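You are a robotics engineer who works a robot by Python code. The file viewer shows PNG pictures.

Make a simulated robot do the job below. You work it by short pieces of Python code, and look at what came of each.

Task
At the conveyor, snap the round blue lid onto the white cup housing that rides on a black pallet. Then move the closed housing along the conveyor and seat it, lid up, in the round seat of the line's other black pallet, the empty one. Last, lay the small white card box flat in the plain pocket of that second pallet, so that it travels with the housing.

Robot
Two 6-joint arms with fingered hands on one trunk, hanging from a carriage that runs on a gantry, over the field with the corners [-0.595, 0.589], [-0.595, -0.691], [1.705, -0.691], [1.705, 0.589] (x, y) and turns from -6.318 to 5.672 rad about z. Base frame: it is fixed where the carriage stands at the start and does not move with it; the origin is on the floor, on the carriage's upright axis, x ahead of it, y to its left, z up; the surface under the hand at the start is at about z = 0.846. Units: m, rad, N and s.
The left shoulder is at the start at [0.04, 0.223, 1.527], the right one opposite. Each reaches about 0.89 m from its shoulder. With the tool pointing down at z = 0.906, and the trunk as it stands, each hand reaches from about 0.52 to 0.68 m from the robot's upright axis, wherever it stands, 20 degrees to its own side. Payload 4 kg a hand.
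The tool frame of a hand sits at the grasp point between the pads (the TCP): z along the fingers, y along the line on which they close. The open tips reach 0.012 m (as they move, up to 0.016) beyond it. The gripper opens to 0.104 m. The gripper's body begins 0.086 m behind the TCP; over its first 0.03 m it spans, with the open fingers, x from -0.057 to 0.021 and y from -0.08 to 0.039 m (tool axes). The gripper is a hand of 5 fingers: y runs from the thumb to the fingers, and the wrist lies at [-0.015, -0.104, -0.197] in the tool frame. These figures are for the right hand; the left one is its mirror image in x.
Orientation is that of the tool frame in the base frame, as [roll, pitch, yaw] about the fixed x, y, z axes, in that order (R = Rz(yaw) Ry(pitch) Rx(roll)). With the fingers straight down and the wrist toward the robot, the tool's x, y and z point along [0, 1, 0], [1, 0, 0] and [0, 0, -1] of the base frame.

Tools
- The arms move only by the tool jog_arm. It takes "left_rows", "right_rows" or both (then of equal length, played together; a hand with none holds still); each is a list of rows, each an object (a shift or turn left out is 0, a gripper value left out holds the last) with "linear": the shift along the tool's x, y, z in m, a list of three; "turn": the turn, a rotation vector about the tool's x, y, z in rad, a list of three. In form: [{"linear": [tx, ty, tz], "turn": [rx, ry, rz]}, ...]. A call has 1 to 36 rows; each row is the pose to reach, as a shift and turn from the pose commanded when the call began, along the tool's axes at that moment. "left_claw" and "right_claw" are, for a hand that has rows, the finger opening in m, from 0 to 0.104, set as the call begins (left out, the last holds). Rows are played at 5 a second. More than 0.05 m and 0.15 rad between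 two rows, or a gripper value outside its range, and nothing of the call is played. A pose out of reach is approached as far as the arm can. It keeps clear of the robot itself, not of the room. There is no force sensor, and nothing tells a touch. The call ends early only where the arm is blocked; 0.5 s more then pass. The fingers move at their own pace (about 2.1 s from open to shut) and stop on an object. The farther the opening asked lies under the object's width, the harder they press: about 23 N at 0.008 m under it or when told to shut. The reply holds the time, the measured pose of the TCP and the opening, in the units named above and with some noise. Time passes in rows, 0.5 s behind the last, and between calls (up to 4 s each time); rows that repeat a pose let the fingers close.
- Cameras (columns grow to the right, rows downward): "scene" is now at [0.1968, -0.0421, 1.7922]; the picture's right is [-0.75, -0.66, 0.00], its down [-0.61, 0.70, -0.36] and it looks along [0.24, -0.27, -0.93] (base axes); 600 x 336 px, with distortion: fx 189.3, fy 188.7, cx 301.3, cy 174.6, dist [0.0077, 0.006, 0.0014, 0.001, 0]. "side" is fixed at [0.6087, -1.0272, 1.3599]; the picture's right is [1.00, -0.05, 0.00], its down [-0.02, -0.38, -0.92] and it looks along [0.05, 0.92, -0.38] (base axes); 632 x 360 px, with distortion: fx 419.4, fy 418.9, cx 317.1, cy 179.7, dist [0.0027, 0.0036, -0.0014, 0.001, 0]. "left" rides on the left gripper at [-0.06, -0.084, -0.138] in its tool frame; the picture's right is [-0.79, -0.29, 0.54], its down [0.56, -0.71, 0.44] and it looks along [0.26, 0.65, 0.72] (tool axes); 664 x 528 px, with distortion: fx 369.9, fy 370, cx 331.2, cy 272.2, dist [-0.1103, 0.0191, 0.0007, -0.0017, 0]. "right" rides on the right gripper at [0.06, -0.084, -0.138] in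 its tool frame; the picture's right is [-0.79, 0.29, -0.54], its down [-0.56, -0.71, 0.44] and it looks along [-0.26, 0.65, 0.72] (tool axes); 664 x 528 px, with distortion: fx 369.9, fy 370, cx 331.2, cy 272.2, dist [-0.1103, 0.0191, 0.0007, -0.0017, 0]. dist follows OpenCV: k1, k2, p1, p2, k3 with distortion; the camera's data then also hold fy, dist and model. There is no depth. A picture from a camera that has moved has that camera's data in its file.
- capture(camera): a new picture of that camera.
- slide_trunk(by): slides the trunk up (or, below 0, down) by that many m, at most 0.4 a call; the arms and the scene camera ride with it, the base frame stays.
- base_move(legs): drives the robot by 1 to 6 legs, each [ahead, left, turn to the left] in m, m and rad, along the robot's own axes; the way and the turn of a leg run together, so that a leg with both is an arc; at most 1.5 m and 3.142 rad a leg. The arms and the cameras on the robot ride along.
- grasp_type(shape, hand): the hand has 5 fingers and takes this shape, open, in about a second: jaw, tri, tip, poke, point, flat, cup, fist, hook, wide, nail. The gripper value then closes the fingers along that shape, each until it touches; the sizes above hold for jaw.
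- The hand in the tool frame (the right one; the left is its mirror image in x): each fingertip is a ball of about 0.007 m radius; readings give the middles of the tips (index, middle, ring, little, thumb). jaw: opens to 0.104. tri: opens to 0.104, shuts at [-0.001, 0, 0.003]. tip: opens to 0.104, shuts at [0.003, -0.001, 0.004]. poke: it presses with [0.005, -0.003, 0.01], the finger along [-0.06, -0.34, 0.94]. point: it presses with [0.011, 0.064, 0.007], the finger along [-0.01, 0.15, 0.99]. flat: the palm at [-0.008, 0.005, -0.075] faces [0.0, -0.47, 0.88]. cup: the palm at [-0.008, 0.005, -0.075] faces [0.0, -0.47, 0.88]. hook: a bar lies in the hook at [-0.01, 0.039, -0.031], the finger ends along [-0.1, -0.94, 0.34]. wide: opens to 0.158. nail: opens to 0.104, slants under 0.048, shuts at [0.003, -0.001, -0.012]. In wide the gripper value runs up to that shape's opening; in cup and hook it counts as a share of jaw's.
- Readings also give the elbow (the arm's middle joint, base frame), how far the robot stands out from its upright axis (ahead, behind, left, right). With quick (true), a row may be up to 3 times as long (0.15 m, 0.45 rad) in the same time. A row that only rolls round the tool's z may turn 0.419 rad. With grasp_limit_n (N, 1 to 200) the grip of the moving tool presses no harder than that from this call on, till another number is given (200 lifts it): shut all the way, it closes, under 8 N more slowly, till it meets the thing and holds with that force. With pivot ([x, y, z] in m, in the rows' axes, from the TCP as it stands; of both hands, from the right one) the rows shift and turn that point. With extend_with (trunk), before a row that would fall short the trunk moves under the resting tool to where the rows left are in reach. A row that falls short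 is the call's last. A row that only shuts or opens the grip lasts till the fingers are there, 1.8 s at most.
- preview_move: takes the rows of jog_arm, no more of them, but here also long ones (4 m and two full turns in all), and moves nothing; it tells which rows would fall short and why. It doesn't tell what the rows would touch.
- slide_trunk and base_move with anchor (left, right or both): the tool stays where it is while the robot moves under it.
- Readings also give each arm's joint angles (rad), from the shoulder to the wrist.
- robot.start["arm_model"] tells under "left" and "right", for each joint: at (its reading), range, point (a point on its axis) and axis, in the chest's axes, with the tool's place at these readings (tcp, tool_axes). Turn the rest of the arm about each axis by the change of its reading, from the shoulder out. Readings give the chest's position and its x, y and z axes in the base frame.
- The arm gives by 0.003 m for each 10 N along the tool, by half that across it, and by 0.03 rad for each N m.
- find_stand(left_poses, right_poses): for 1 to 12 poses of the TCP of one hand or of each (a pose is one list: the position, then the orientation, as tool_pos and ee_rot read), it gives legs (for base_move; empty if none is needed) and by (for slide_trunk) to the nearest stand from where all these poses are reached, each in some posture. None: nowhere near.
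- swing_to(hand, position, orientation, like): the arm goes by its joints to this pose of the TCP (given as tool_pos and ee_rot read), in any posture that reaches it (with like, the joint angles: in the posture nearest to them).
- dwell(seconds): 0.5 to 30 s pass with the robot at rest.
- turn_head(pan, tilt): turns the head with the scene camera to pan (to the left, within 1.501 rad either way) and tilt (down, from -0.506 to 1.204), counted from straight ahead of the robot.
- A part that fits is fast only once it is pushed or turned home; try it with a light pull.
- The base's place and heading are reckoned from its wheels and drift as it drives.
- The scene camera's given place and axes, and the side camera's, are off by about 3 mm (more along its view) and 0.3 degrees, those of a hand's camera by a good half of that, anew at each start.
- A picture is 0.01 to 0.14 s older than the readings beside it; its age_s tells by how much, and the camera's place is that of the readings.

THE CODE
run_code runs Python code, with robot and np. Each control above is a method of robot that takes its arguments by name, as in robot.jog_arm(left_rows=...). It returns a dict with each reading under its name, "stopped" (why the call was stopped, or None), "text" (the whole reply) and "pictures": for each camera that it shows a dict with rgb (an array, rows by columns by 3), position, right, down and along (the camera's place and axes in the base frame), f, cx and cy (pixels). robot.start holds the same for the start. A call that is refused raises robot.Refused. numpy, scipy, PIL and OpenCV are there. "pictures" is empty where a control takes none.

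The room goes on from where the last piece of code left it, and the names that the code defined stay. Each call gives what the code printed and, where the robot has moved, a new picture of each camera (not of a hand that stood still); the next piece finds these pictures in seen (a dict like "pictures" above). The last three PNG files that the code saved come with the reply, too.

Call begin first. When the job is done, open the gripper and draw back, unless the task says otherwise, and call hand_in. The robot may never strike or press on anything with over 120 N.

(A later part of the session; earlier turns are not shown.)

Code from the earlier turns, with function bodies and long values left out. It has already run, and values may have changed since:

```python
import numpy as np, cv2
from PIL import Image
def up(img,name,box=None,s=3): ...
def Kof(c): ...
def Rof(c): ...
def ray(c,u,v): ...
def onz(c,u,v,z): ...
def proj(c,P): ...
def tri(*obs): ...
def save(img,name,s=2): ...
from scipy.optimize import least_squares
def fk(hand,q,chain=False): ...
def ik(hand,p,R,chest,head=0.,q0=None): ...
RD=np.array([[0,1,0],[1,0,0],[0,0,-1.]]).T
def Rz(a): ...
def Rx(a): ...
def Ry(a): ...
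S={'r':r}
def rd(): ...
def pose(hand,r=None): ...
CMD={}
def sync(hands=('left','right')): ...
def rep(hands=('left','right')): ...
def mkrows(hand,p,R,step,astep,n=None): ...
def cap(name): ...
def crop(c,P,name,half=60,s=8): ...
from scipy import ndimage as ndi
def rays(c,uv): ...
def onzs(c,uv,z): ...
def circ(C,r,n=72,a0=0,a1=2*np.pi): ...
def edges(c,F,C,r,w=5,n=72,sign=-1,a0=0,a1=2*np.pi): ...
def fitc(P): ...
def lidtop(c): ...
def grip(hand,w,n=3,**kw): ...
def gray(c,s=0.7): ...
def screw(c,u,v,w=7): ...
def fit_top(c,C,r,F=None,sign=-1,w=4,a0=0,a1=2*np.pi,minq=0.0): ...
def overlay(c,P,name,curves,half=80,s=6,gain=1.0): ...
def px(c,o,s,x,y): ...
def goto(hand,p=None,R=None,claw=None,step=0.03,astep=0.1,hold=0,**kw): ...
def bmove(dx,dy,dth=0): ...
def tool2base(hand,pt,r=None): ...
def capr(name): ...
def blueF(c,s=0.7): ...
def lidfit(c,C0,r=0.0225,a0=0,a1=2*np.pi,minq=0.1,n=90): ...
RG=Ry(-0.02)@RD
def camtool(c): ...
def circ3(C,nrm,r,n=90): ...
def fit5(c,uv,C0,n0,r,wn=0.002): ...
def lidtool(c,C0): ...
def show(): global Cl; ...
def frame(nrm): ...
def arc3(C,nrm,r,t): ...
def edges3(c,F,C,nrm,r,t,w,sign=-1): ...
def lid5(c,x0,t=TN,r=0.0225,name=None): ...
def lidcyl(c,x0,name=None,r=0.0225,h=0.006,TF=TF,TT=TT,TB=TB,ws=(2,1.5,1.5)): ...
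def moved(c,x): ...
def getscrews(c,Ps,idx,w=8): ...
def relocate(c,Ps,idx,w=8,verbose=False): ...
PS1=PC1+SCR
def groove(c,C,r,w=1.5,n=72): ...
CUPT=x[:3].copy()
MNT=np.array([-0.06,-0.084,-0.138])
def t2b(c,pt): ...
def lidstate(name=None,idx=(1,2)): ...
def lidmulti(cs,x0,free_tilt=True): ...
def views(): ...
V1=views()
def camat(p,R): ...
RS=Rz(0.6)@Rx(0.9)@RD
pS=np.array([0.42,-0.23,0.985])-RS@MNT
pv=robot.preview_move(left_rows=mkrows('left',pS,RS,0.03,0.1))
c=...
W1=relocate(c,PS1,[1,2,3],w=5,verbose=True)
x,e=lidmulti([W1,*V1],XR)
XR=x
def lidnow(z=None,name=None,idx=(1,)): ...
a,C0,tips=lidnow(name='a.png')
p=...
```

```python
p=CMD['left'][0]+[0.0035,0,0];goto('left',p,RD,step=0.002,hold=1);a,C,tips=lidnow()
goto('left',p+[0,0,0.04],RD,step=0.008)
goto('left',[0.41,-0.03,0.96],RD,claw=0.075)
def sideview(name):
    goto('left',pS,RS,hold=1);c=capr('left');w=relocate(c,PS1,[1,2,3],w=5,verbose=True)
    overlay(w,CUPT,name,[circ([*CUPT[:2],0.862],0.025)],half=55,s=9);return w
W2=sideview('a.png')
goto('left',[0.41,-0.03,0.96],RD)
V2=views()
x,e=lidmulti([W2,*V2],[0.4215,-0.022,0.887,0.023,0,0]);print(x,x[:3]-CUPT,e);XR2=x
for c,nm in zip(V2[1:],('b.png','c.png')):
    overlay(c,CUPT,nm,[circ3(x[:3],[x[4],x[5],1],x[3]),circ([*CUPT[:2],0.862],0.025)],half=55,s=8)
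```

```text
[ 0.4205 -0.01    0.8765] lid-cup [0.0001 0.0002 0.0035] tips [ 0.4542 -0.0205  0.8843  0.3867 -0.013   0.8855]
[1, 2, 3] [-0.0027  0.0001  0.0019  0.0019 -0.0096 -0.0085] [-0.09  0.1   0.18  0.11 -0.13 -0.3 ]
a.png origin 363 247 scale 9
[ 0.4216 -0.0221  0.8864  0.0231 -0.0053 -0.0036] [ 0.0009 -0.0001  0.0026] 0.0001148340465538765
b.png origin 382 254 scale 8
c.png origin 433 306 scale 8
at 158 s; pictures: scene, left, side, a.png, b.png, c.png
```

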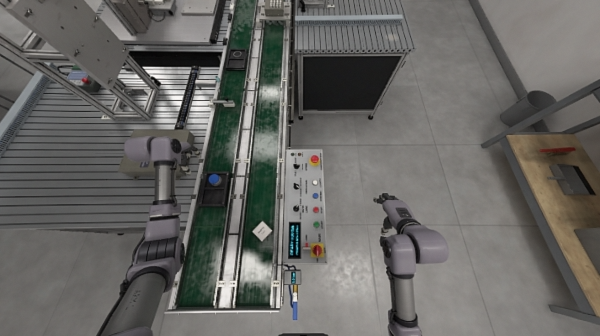

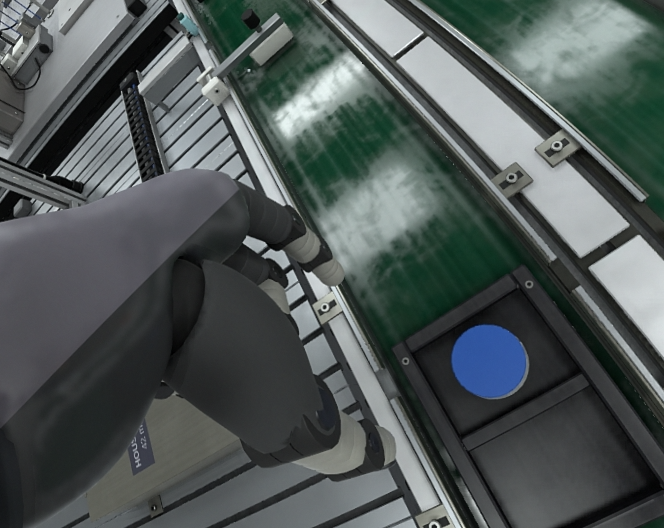

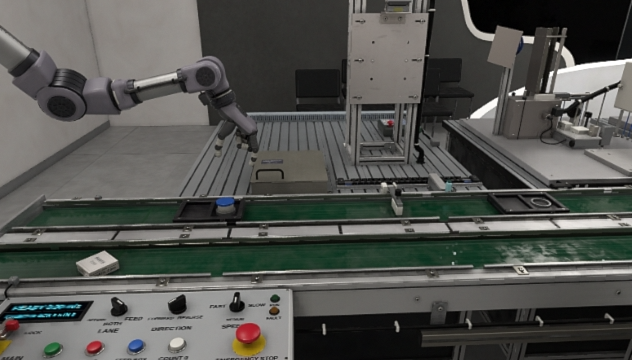

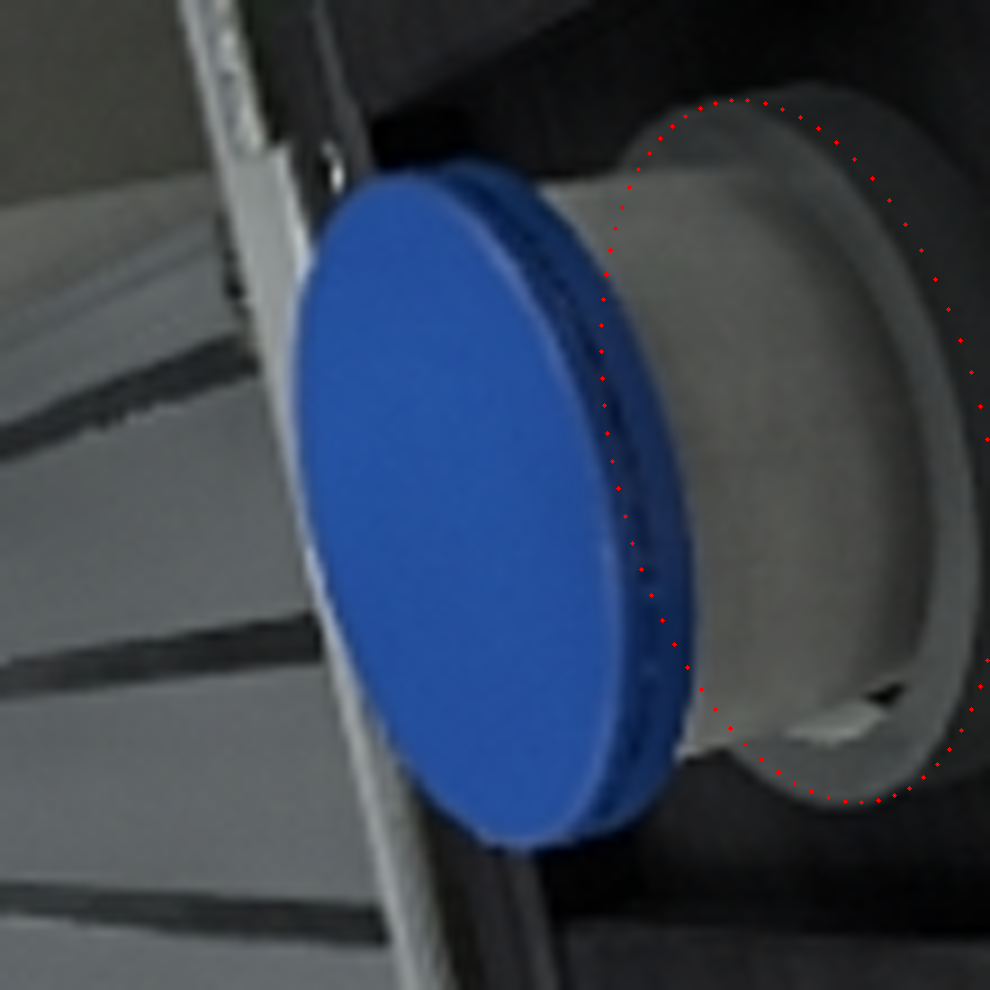

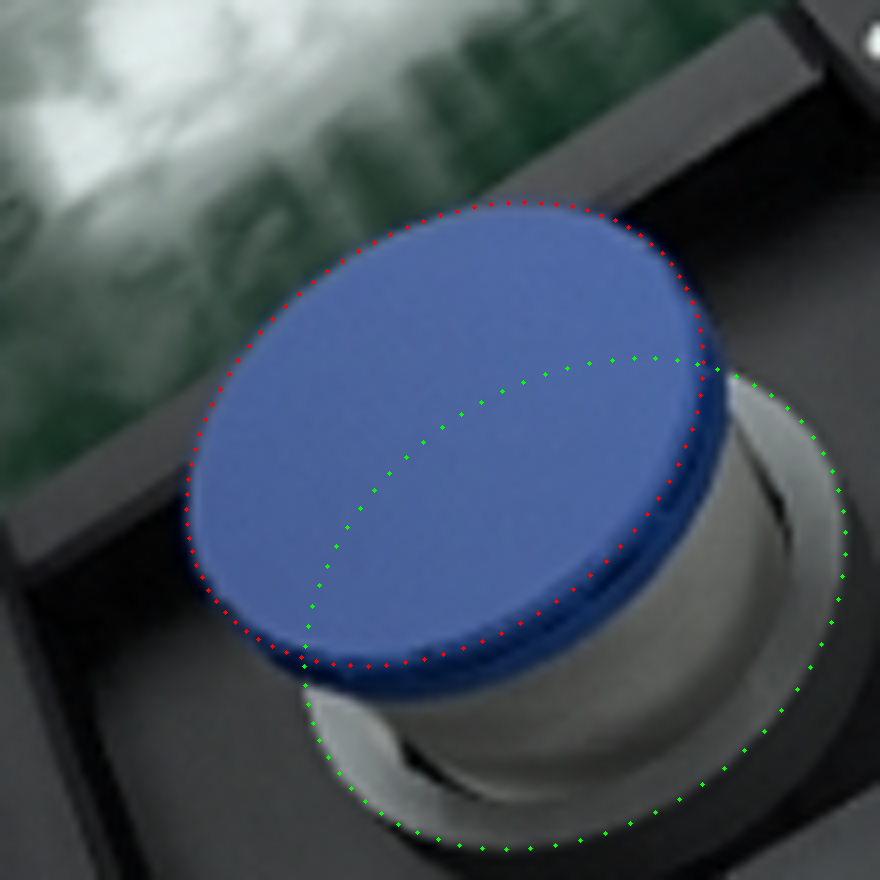

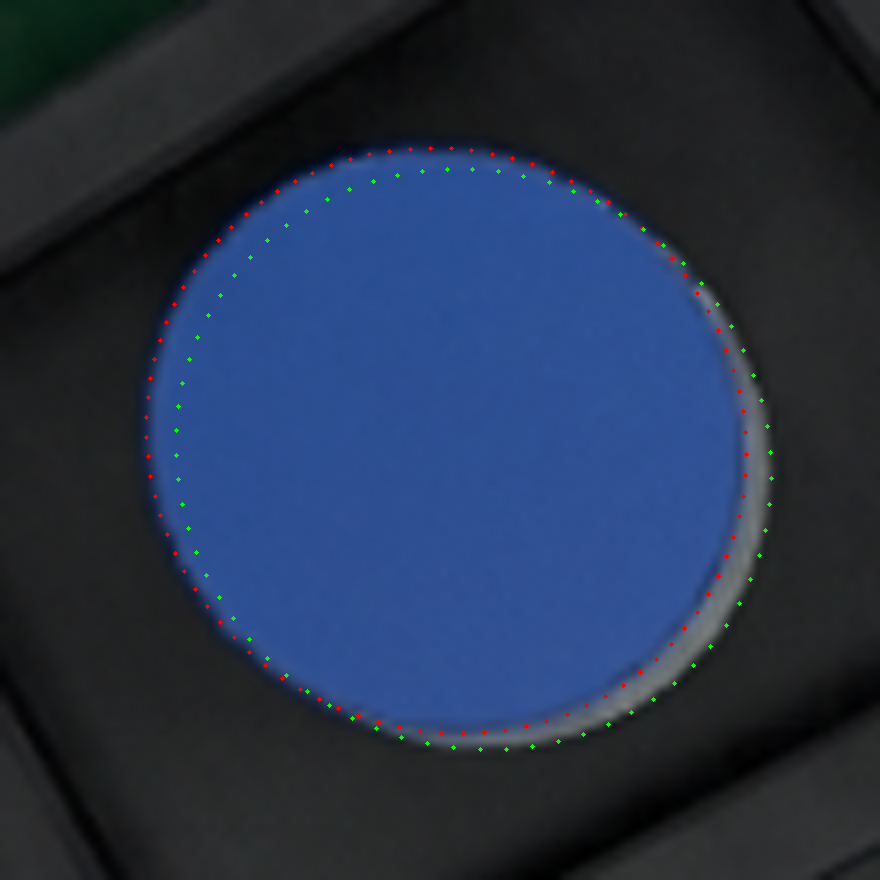

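```python
goto('left',[0.425,-0.015,0.97],RD)
r=robot.grasp_type(shape='poke',hand='left');S['r']=r;print(r['left_fingertips'],r['left_grip_width'])
tip=np.array(r['left_fingertips'][0])
LC=XR2[:3].copy()
p=LC+[0,0,0.007+0.02]-RD@tip
goto('left',p,RD,step=0.015,hold=1)
c=capr('left');a=relocate(c,PS1,[1,2],verbose=True)
tp=t2b(a,S['r']['left_fingertips'][0])[0];print(tp-LC,S['r']['left_fingertips'])
overlay(a,LC,'a.png',[circ(LC,0.0231),[tp,LC]],half=100,s=4)
crop(cap('side'),[0.42,-0.022,0.90],'c.png',45,9)
```

```text
[[-0.0057, -0.0057, 0.0014], [0.0103, -0.0021, -0.0418], [0.0262, -0.0071, -0.0504], [0.0417, -0.0108, -0.0566], [-0.0142, 0.0007, -0.0342]] 0.0
[1] [ 0.0001 -0.0001  0.0001 -0.     -0.     -0.    ] [ 0. -0.]
[ 0.0064 -0.002   0.0254] [[-0.0043, -0.0011, 0.0028], [0.0101, -0.0035, -0.047], [0.0257, -0.0074, -0.0556], [0.042, -0.0096, -0.0625], [-0.0066, -0.0038, -0.0415]]
a.png origin 276 272 scale 4
c.png origin 178 152 scale 9
at 162 s; pictures: scene, left, side, a.png, c.png
```

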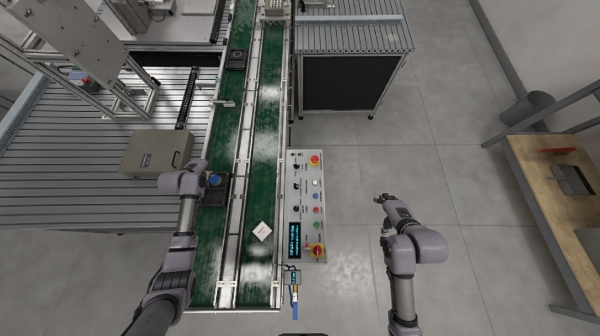

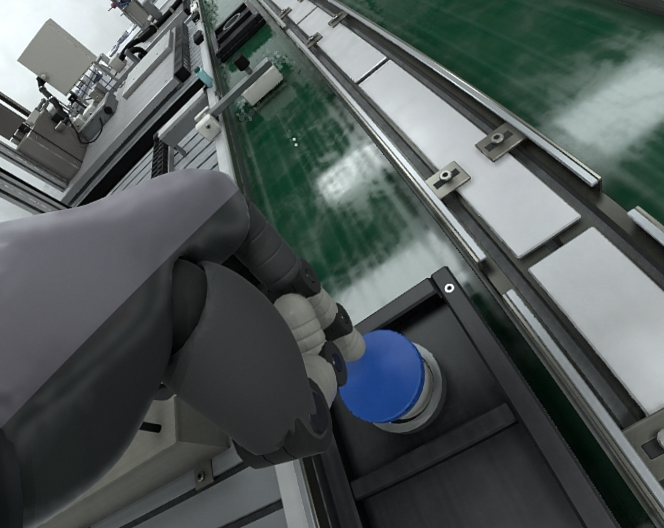

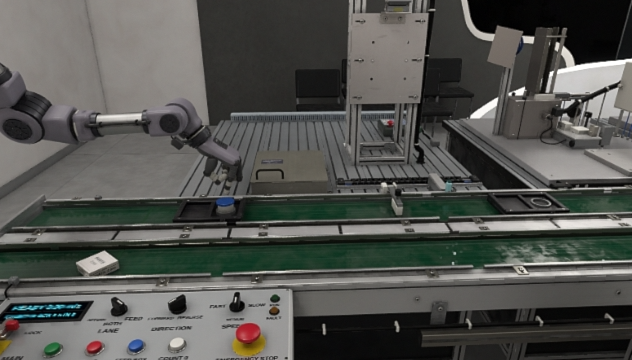

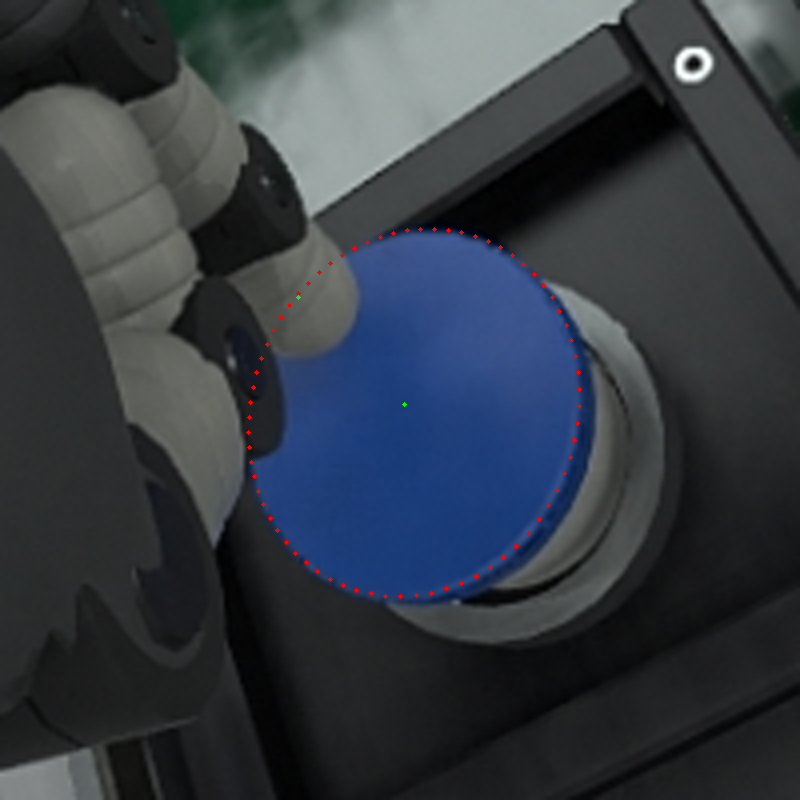

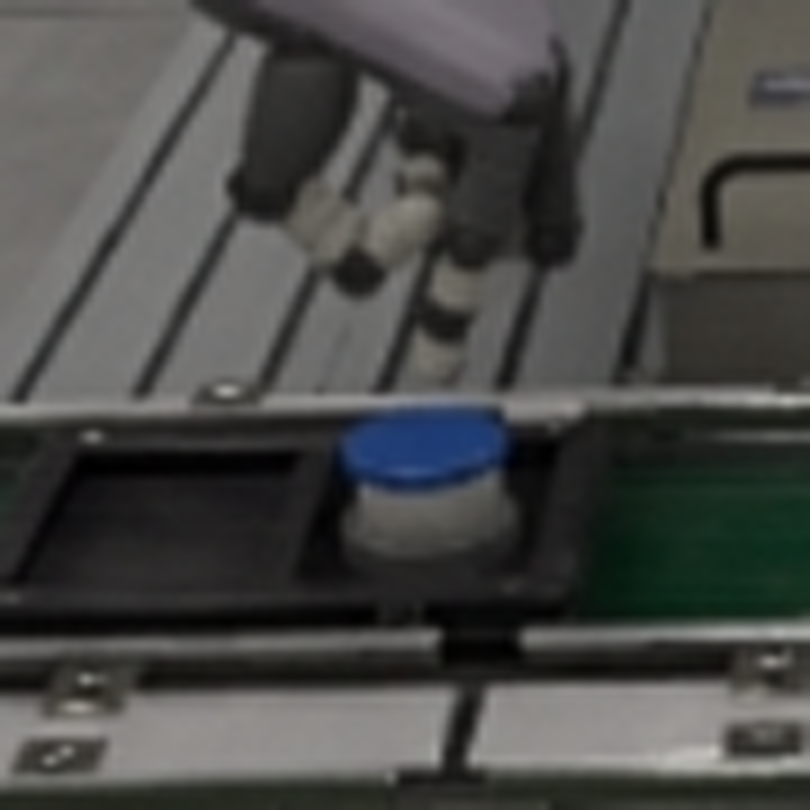

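```python
def presslook(name=None):
    c=capr('left');a=relocate(c,PS1,[1])
    I=c['rgb'].astype(float);F=ndi.gaussian_filter(I[...,2]-0.55*I[...,0]-0.25*I[...,1],0.6)
    C=LC.copy();t=np.radians(np.arange(-55,25,2))
    for w in (4,3,2):
        uv,g=edges3(a,F,C,[0,0,1],0.0231,t,w)
        s=least_squares(lambda y:np.linalg.norm(onzs(a,uv,y[0])[:,:2]-LC[:2],axis=1)-0.0231,[C[2]],loss='soft_l1',f_scale=0.0001,x_scale=0.001);C[2]=s.x[0]
    tp=t2b(a,S['r']['left_fingertips'][0])[0]
    print('cmd',CMD['left'][0],'meas-cmd',pose('left')[0]-CMD['left'][0],'rot',S['r']['left_ee_rot'],'tip-LC',tp-LC,'tip',S['r']['left_fingertips'][0],'lid dz',round(C[2]-LC[2],4))
    if name: overlay(a,LC,name,[circ(LC,0.0231),circ([*CUPT[:2],0.862],0.025),[tp,LC]],half=80,s=6)
    return a,tp
p=CMD['left'][0]+[-0.0068,0.002,-0.014]
goto('left',p,RD,step=0.007,hold=1);a,tp=presslook()
p=p+np.r_[(LC-tp)[:2],0]+[-0.0003,0,LC[2]+0.008-tp[2]]
goto('left',p,RD,step=0.003,hold=1);a,tp=presslook('a.png')
for i in range(5):
    p=p+[0,0,-0.002]
    goto('left',p,RD,hold=1);a,tp=presslook('b.png')
crop(cap('side'),[0.42,-0.022,0.90],'c.png',45,9)
```

```text
cmd [ 0.4205 -0.0144  0.9008] meas-cmd [0.0012 0.0007 0.0015] rot [-3.136, -0.005, 1.569] tip-LC [0.001  0.0003 0.0124] tip [-0.0043, -0.0011, 0.0028] lid dz -0.0001
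cmd [ 0.4192 -0.0147  0.8964] meas-cmd [-0.0001 -0.0014  0.0004] rot [-3.138, -0.005, 1.569] tip-LC [-0.0015  0.0006  0.0082] tip [-0.0043, -0.0011, 0.0028] lid dz -0.0012
a.png origin 278 267 scale 6
cmd [ 0.4192 -0.0147  0.8944] meas-cmd [ 0.0023 -0.0018  0.0034] rot [-3.139, -0.003, 1.569] tip-LC [-0.0018 -0.0006  0.0088] tip [-0.0055, -0.0019, 0.003] lid dz -0.0003
b.png origin 279 268 scale 6
cmd [ 0.4192 -0.0147  0.8924] meas-cmd [ 0.0019 -0.0012  0.0053] rot [3.139, -0.003, 1.568] tip-LC [0.     0.0001 0.0087] tip [-0.0051, -0.0014, 0.0018] lid dz -0.0011
b.png origin 280 270 scale 6
cmd [ 0.4192 -0.0147  0.8904] meas-cmd [ 0.0015 -0.0019  0.0068] rot [3.137, -0.003, 1.568] tip-LC [-0.0002  0.0009  0.0071] tip [-0.0042, -0.0016, 0.0026] lid dz -0.0008
b.png origin 279 269 scale 6
cmd [ 0.4192 -0.0147  0.8884] meas-cmd [ 0.0049 -0.0005  0.0074] rot [3.131, -0.005, 1.568] tip-LC [ 0.0003 -0.0001  0.0087] tip [-0.0049, -0.004, 0.0006] lid dz -0.0011
b.png origin 280 275 scale 6
cmd [ 0.4192 -0.0147  0.8864] meas-cmd [ 0.006  -0.0008  0.0084] rot [3.131, -0.003, 1.57] tip-LC [-0.0025 -0.0004  0.0096] tip [-0.0051, -0.0069, -0.0002] lid dz -0.006
b.png origin 280 275 scale 6
c.png origin 178 152 scale 9
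at 167 s; pictures: scene, left, side, a.png, b.png, c.png
```

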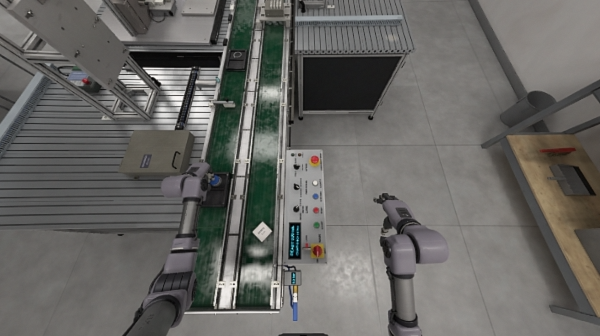

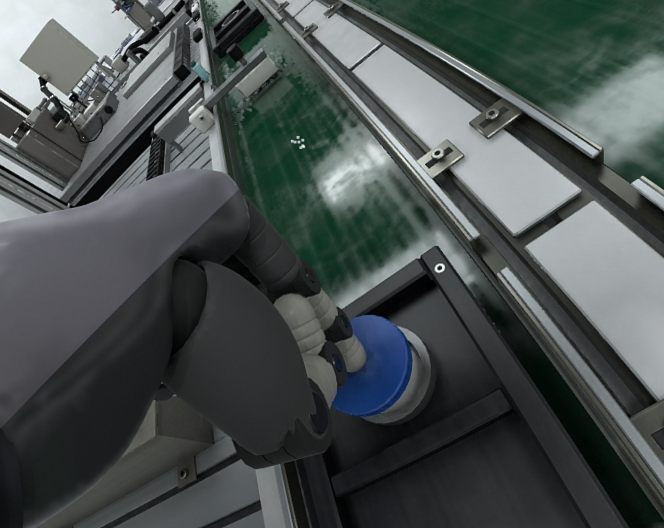

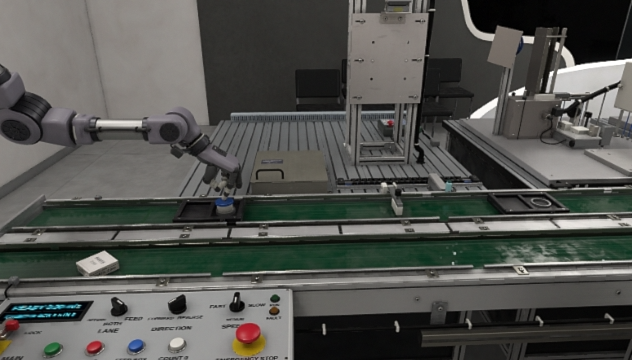

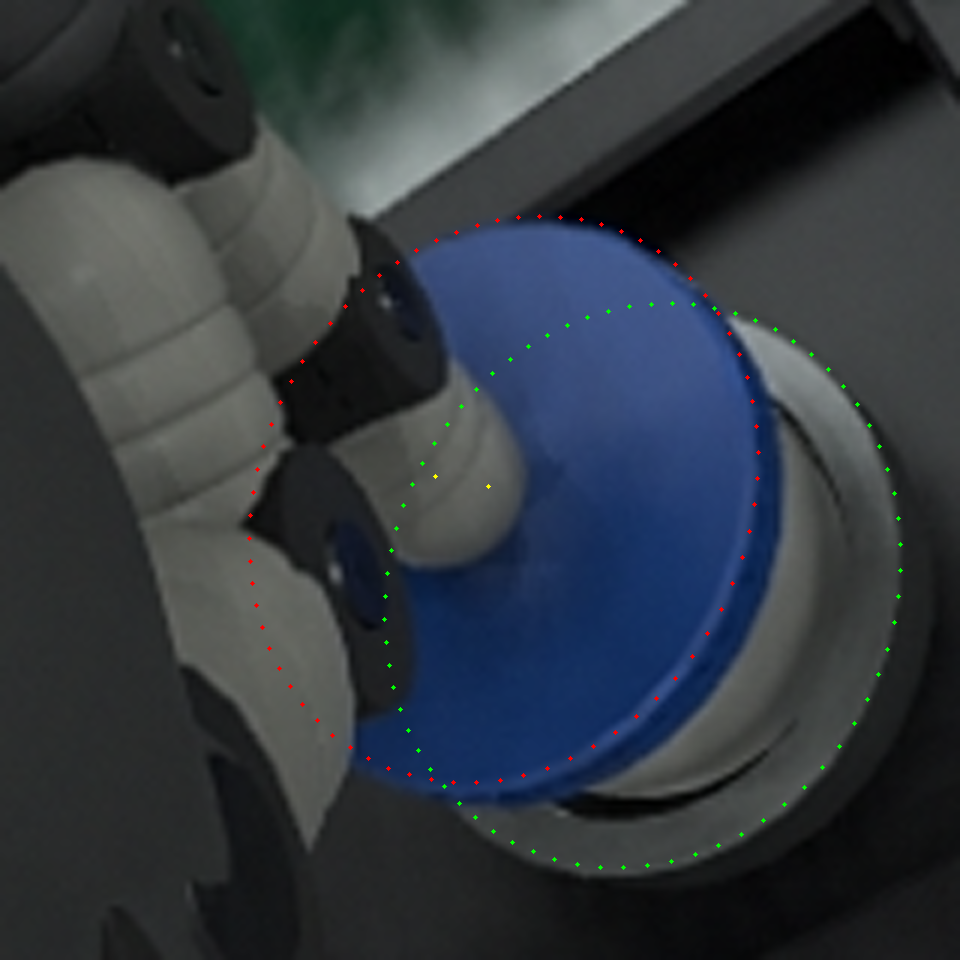

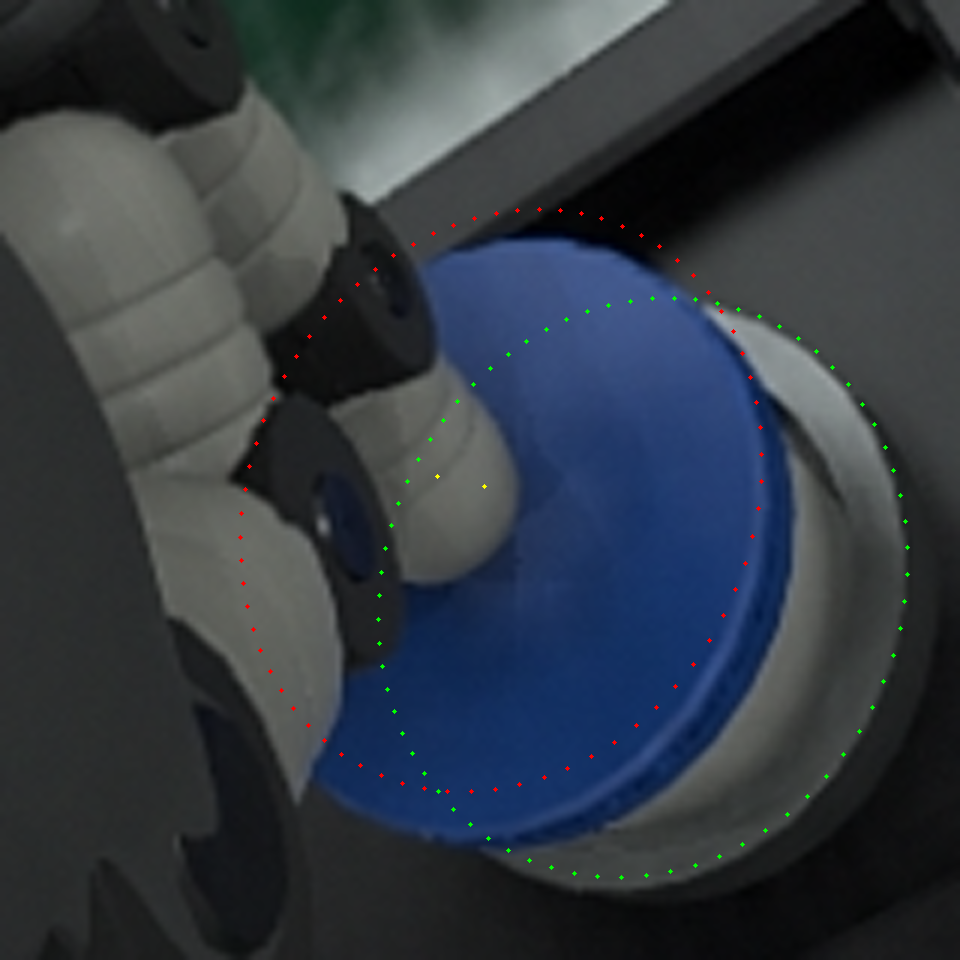

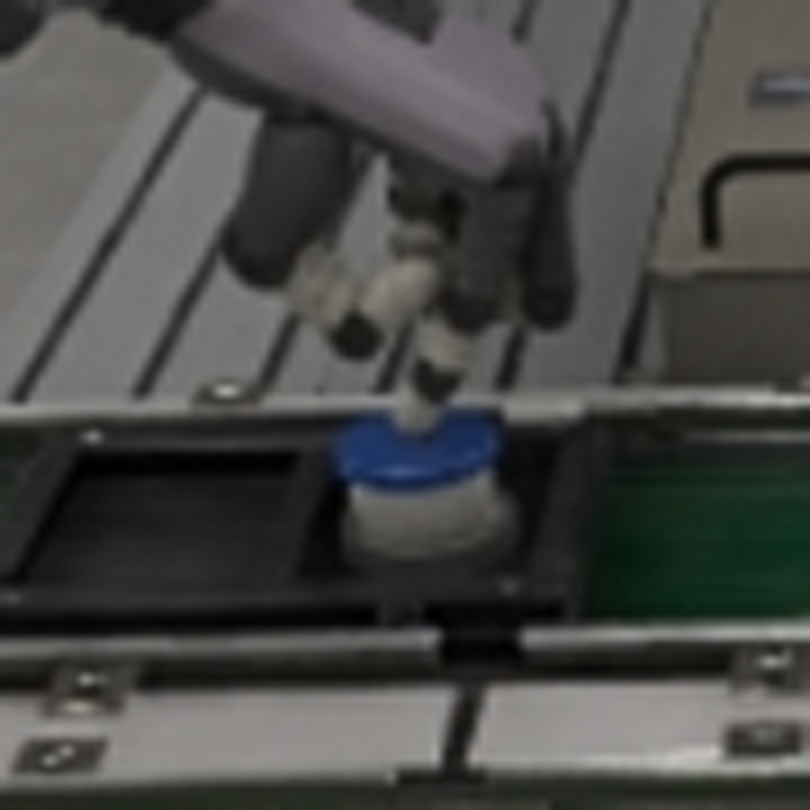

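```python
for dz in (0.004,0.004,0.004):
    p=p+[0,0,dz];goto('left',p,RD,hold=0);a,tp=presslook()
goto('left',p+[0,0,0.03],RD,step=0.01)
goto('left',[0.41,-0.03,0.97],RD)
S['r']=robot.grasp_type(shape='tri',hand='left');grip('left',0.08,5)
W3=sideview('a.png')
goto('left',[0.41,-0.03,0.96],RD)
V3=views()
x,e=lidmulti([W3,*V3],[0.4200,-0.022,0.8855,0.023,0,0]);print(x,x[:3]-CUPT,e);XR3=x
for c,nm in zip(V3[1:],('b.png','c.png')):
    overlay(c,CUPT,nm,[circ3(x[:3],[x[4],x[5],1],x[3]),circ([*CUPT[:2],0.862],0.025)],half=55,s=8)
```

```text
cmd [ 0.4192 -0.0147  0.8904] meas-cmd [ 0.0031 -0.0021  0.0058] rot [3.137, -0.002, 1.567] tip-LC [-0.0048 -0.0002  0.0095] tip [-0.0052, -0.0056, 0.001] lid dz -0.0045
cmd [ 0.4192 -0.0147  0.8944] meas-cmd [ 0.0015 -0.0004  0.0025] rot [-3.141, -0.002, 1.569] tip-LC [-0.0033  0.0002  0.0088] tip [-0.0049, -0.003, 0.0016] lid dz -0.0031
cmd [ 0.4192 -0.0147  0.8984] meas-cmd [-0.0025 -0.0004  0.0002] rot [-3.141, -0.004, 1.569] tip-LC [ 0.0004 -0.0005  0.0092] tip [-0.006, 0.0026, 0.0041] lid dz 0.0016
[1, 2, 3] [-0.0002  0.0008  0.0025 -0.0022 -0.0049 -0.0054] [-0.05  0.04  0.06  0.08 -0.01 -0.18]
a.png origin 362 250 scale 9
[ 0.4227 -0.0223  0.8859  0.0232 -0.0327 -0.1055] [ 0.002  -0.0002  0.002 ] 0.0002314903390307592
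b.png origin 382 253 scale 8
c.png origin 436 306 scale 8
at 183 s; pictures: scene, left, side, a.png, b.png, c.png
```

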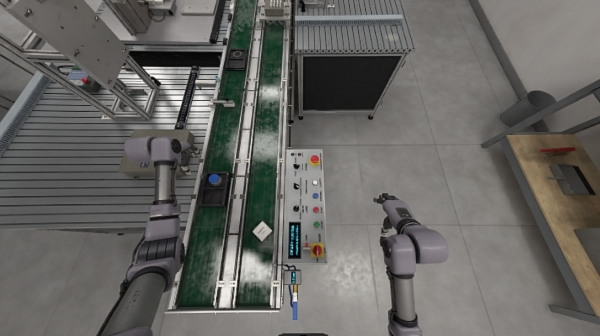

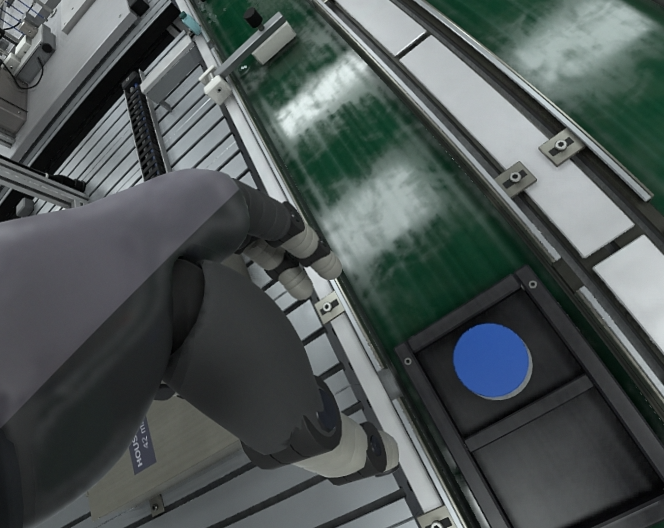

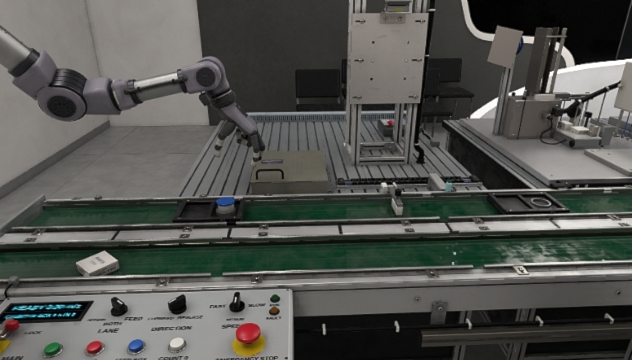

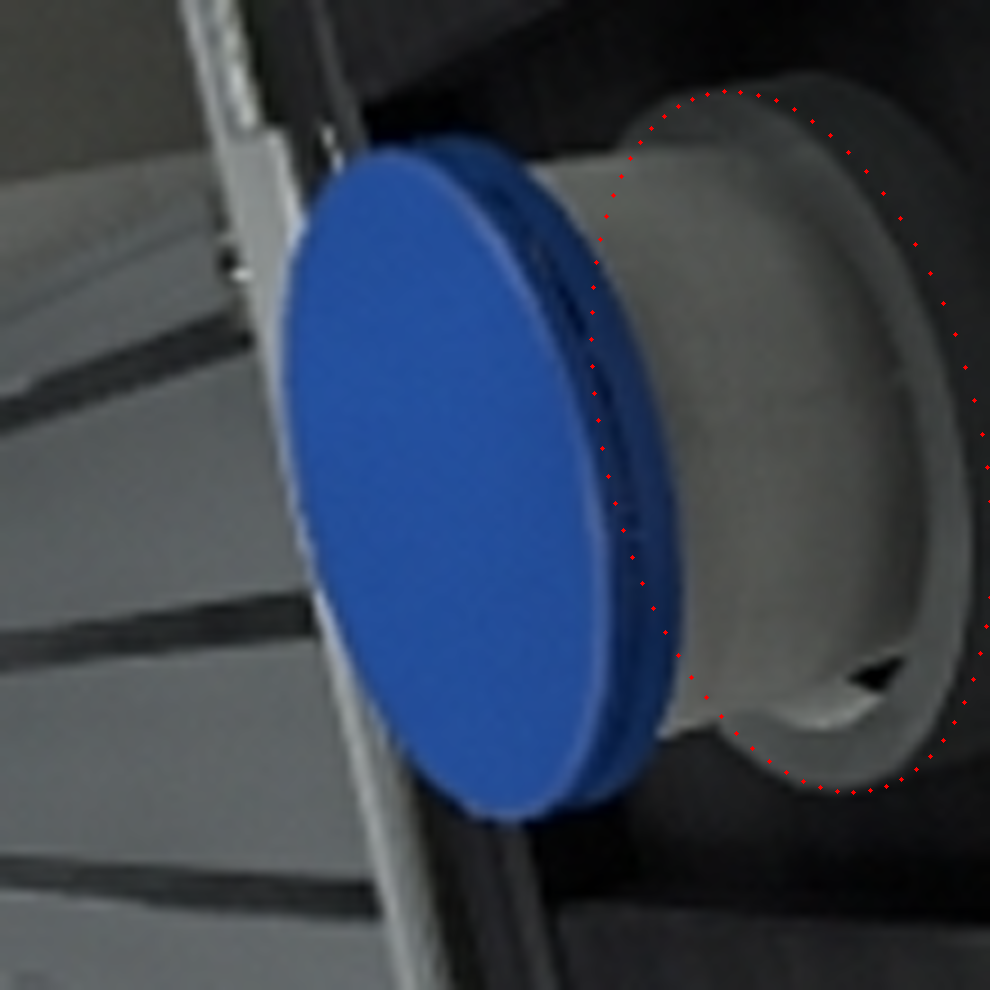

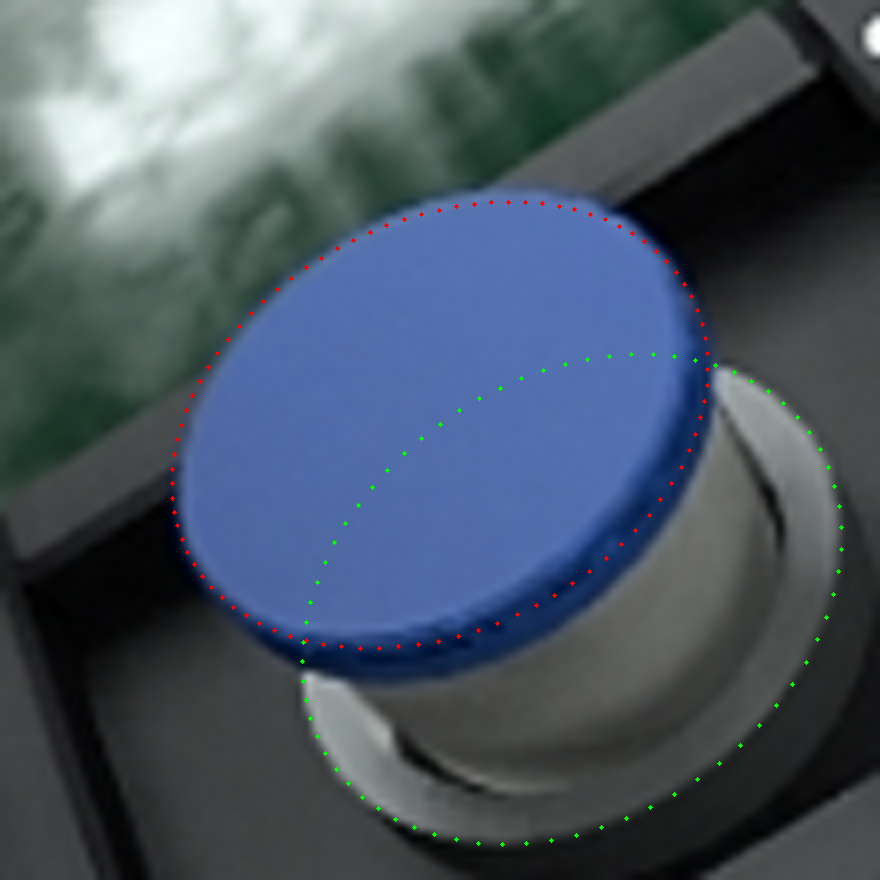

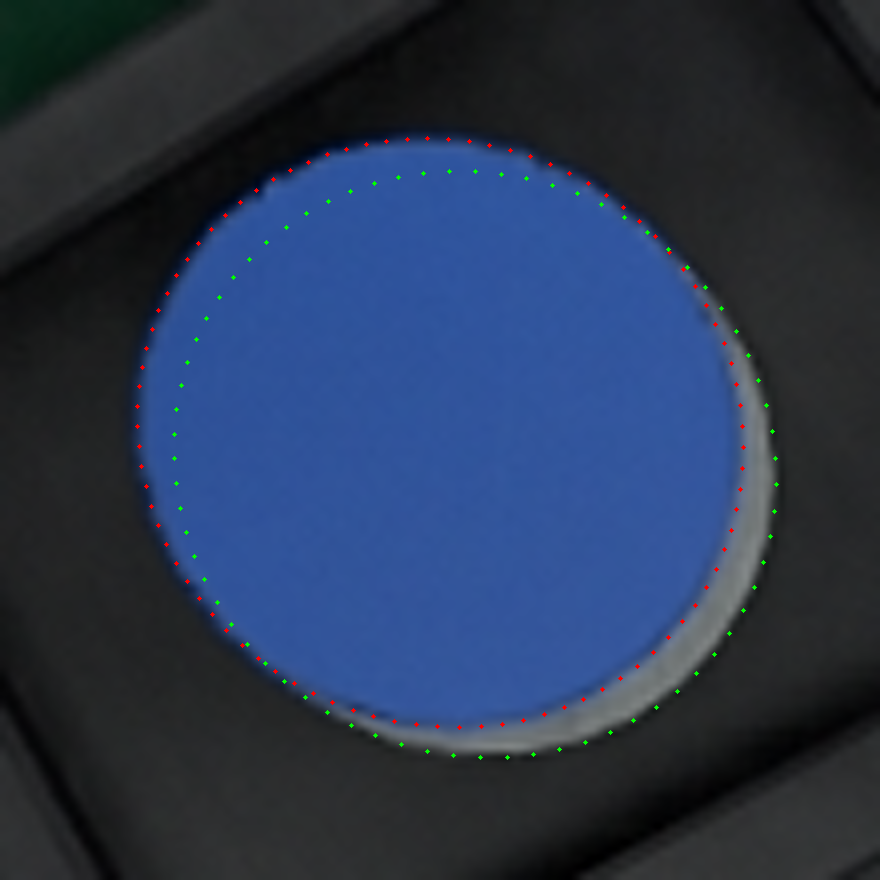

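```python
for nm,cs,x0 in (('before',V2,[0.4216,-0.022,0.8865,0.0231,0,0]),('after',V3,[0.4228,-0.022,0.8868,0.0231,0,0])):
    x,e=lidmulti(list(cs),x0,free_tilt=False);print(nm,x,e)
    x,e=lidmulti(list(cs),x);print(nm,x,e)
XR3=x
def warp_to(c,ref,P,half=0.04,n=640):
    # rectify around P as seen by an upright virtual camera at c's place
    o=np.array(c['position']);z=(P-o);D=np.linalg.norm(z);z/=D;xr=np.cross(z,[0,0,1]);xr/=np.linalg.norm(xr);yd=np.cross(z,xr)
    s=np.linspace(-half,half,n);X,Y=np.meshgrid(s,s)
    Q=P+X[...,None]*xr+Y[...,None]*yd
    uv=proj(c,Q.reshape(-1,3)).reshape(n,n,2).astype(np.float32)
    return cv2.remap(c['rgb'],uv[...,0],uv[...,1],cv2.INTER_CUBIC)
Pm=np.array([0.4215,-0.022,0.875])
im=np.hstack([warp_to(w,None,Pm,0.035) for w in (W1,W2,W3)])
Image.fromarray((255*(im/255.)**0.7).astype(np.uint8)).save('a.png')
```

```text
before [ 0.4217 -0.0221  0.8864  0.0232 -0.     -0.    ] 8.735935221133515e-05
before [ 0.4217 -0.0221  0.8863  0.0231 -0.0077 -0.0043] 8.702598063758428e-05
after [ 0.4227 -0.0221  0.8868  0.0231 -0.     -0.    ] 9.429069841085727e-05
after [ 0.4227 -0.0221  0.8868  0.0231 -0.0104 -0.0033] 8.975027731025764e-05
at 183 s; pictures: a.png
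```

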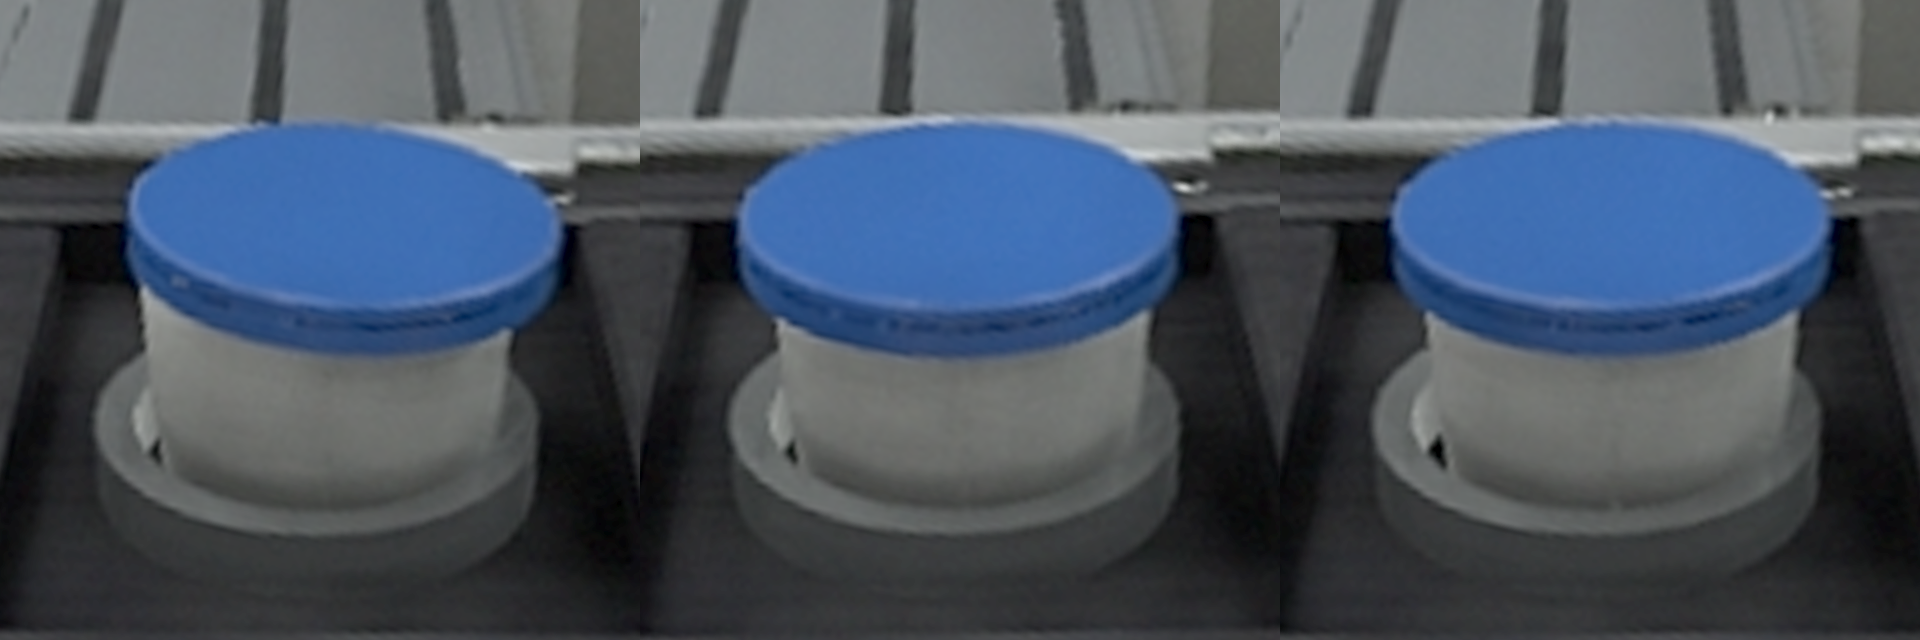

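```python
LC=XR3[:3].copy()
def tipsnow(name=None,idx=(1,),PS=None,extra=()):
    c=capr('left');a=relocate(c,PS1 if PS is None else PS,idx)
    T=np.array([t2b(a,q)[0] for q in np.array(S['r']['left_fingertips'])[[0,1,4]]])
    tcp=t2b(a,[0,0,0])[0]
    print('cmd',CMD['left'][0],'tcp(pallet)',tcp,'tips z',T[:,2],'w',S['r']['left_grip_width'])
    if name: overlay(a,LC,name,[circ(LC,0.0231),circ([*CUPT[:2],0.862],0.025),T,*extra],half=90,s=5)
    return a,tcp
want=np.array([LC[0]-0.0005,LC[1]-0.0008,0.8835+0.0036])
goto('left',want+[0,0,0.035],RG,claw=0.062,step=0.02,hold=2);a,tcp=tipsnow()
p=CMD['left'][0]+(want+[0,0,0.008]-tcp);goto('left',p,RG,step=0.01,hold=1);a,tcp=tipsnow()
p=CMD['left'][0]+(want-tcp);goto('left',p,RG,step=0.004,hold=1);a,tcp=tipsnow()
grip('left',0.038,8,grasp_limit_n=6);a,tcp=tipsnow('a.png');print(S['r']['left_fingertips'])
s0=cap('side');crop(s0,[0.42,-0.022,0.89],'b.png',35,12)
goto('left',p+[0,0,0.006],RG,step=0.002,hold=1);a,tcp=tipsnow('c.png')
s1=cap('side')
im=np.hstack([cv2.resize(s['rgb'][175:235,194:260],None,fx=12,fy=12,interpolation=cv2.INTER_CUBIC) for s in (s0,s1)]);Image.fromarray(im).save('b.png')
```

```text
cmd [ 0.4222 -0.0229  0.9221] tcp(pallet) [ 0.4231 -0.0262  0.9225] tips z [0.919  0.9187 0.9187] w 0.061
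cmd [ 0.4213 -0.0196  0.8947] tcp(pallet) [ 0.4232 -0.0227  0.8943] tips z [0.8908 0.8904 0.8906] w 0.061
cmd [ 0.4203 -0.0198  0.8876] tcp(pallet) [ 0.4212 -0.022   0.8887] tips z [0.8853 0.8849 0.885 ] w 0.061
cmd [ 0.4203 -0.0198  0.8876] tcp(pallet) [ 0.421  -0.0221  0.8887] tips z [0.8852 0.8854 0.8846] w 0.0403
a.png origin 249 255 scale 5
[[-0.0082, 0.0264, 0.0039], [0.0097, 0.0263, 0.0037], [0.0277, -0.0058, -0.065], [0.0421, -0.009, -0.0692], [0.0001, -0.0285, 0.0036]]
b.png origin 189 165 scale 12
cmd [ 0.4203 -0.0198  0.8936] tcp(pallet) [ 0.4203 -0.0226  0.8949] tips z [0.8914 0.8917 0.8909] w 0.04
c.png origin 255 258 scale 5
at 190 s; pictures: scene, left, side, a.png, c.png, b.png
```

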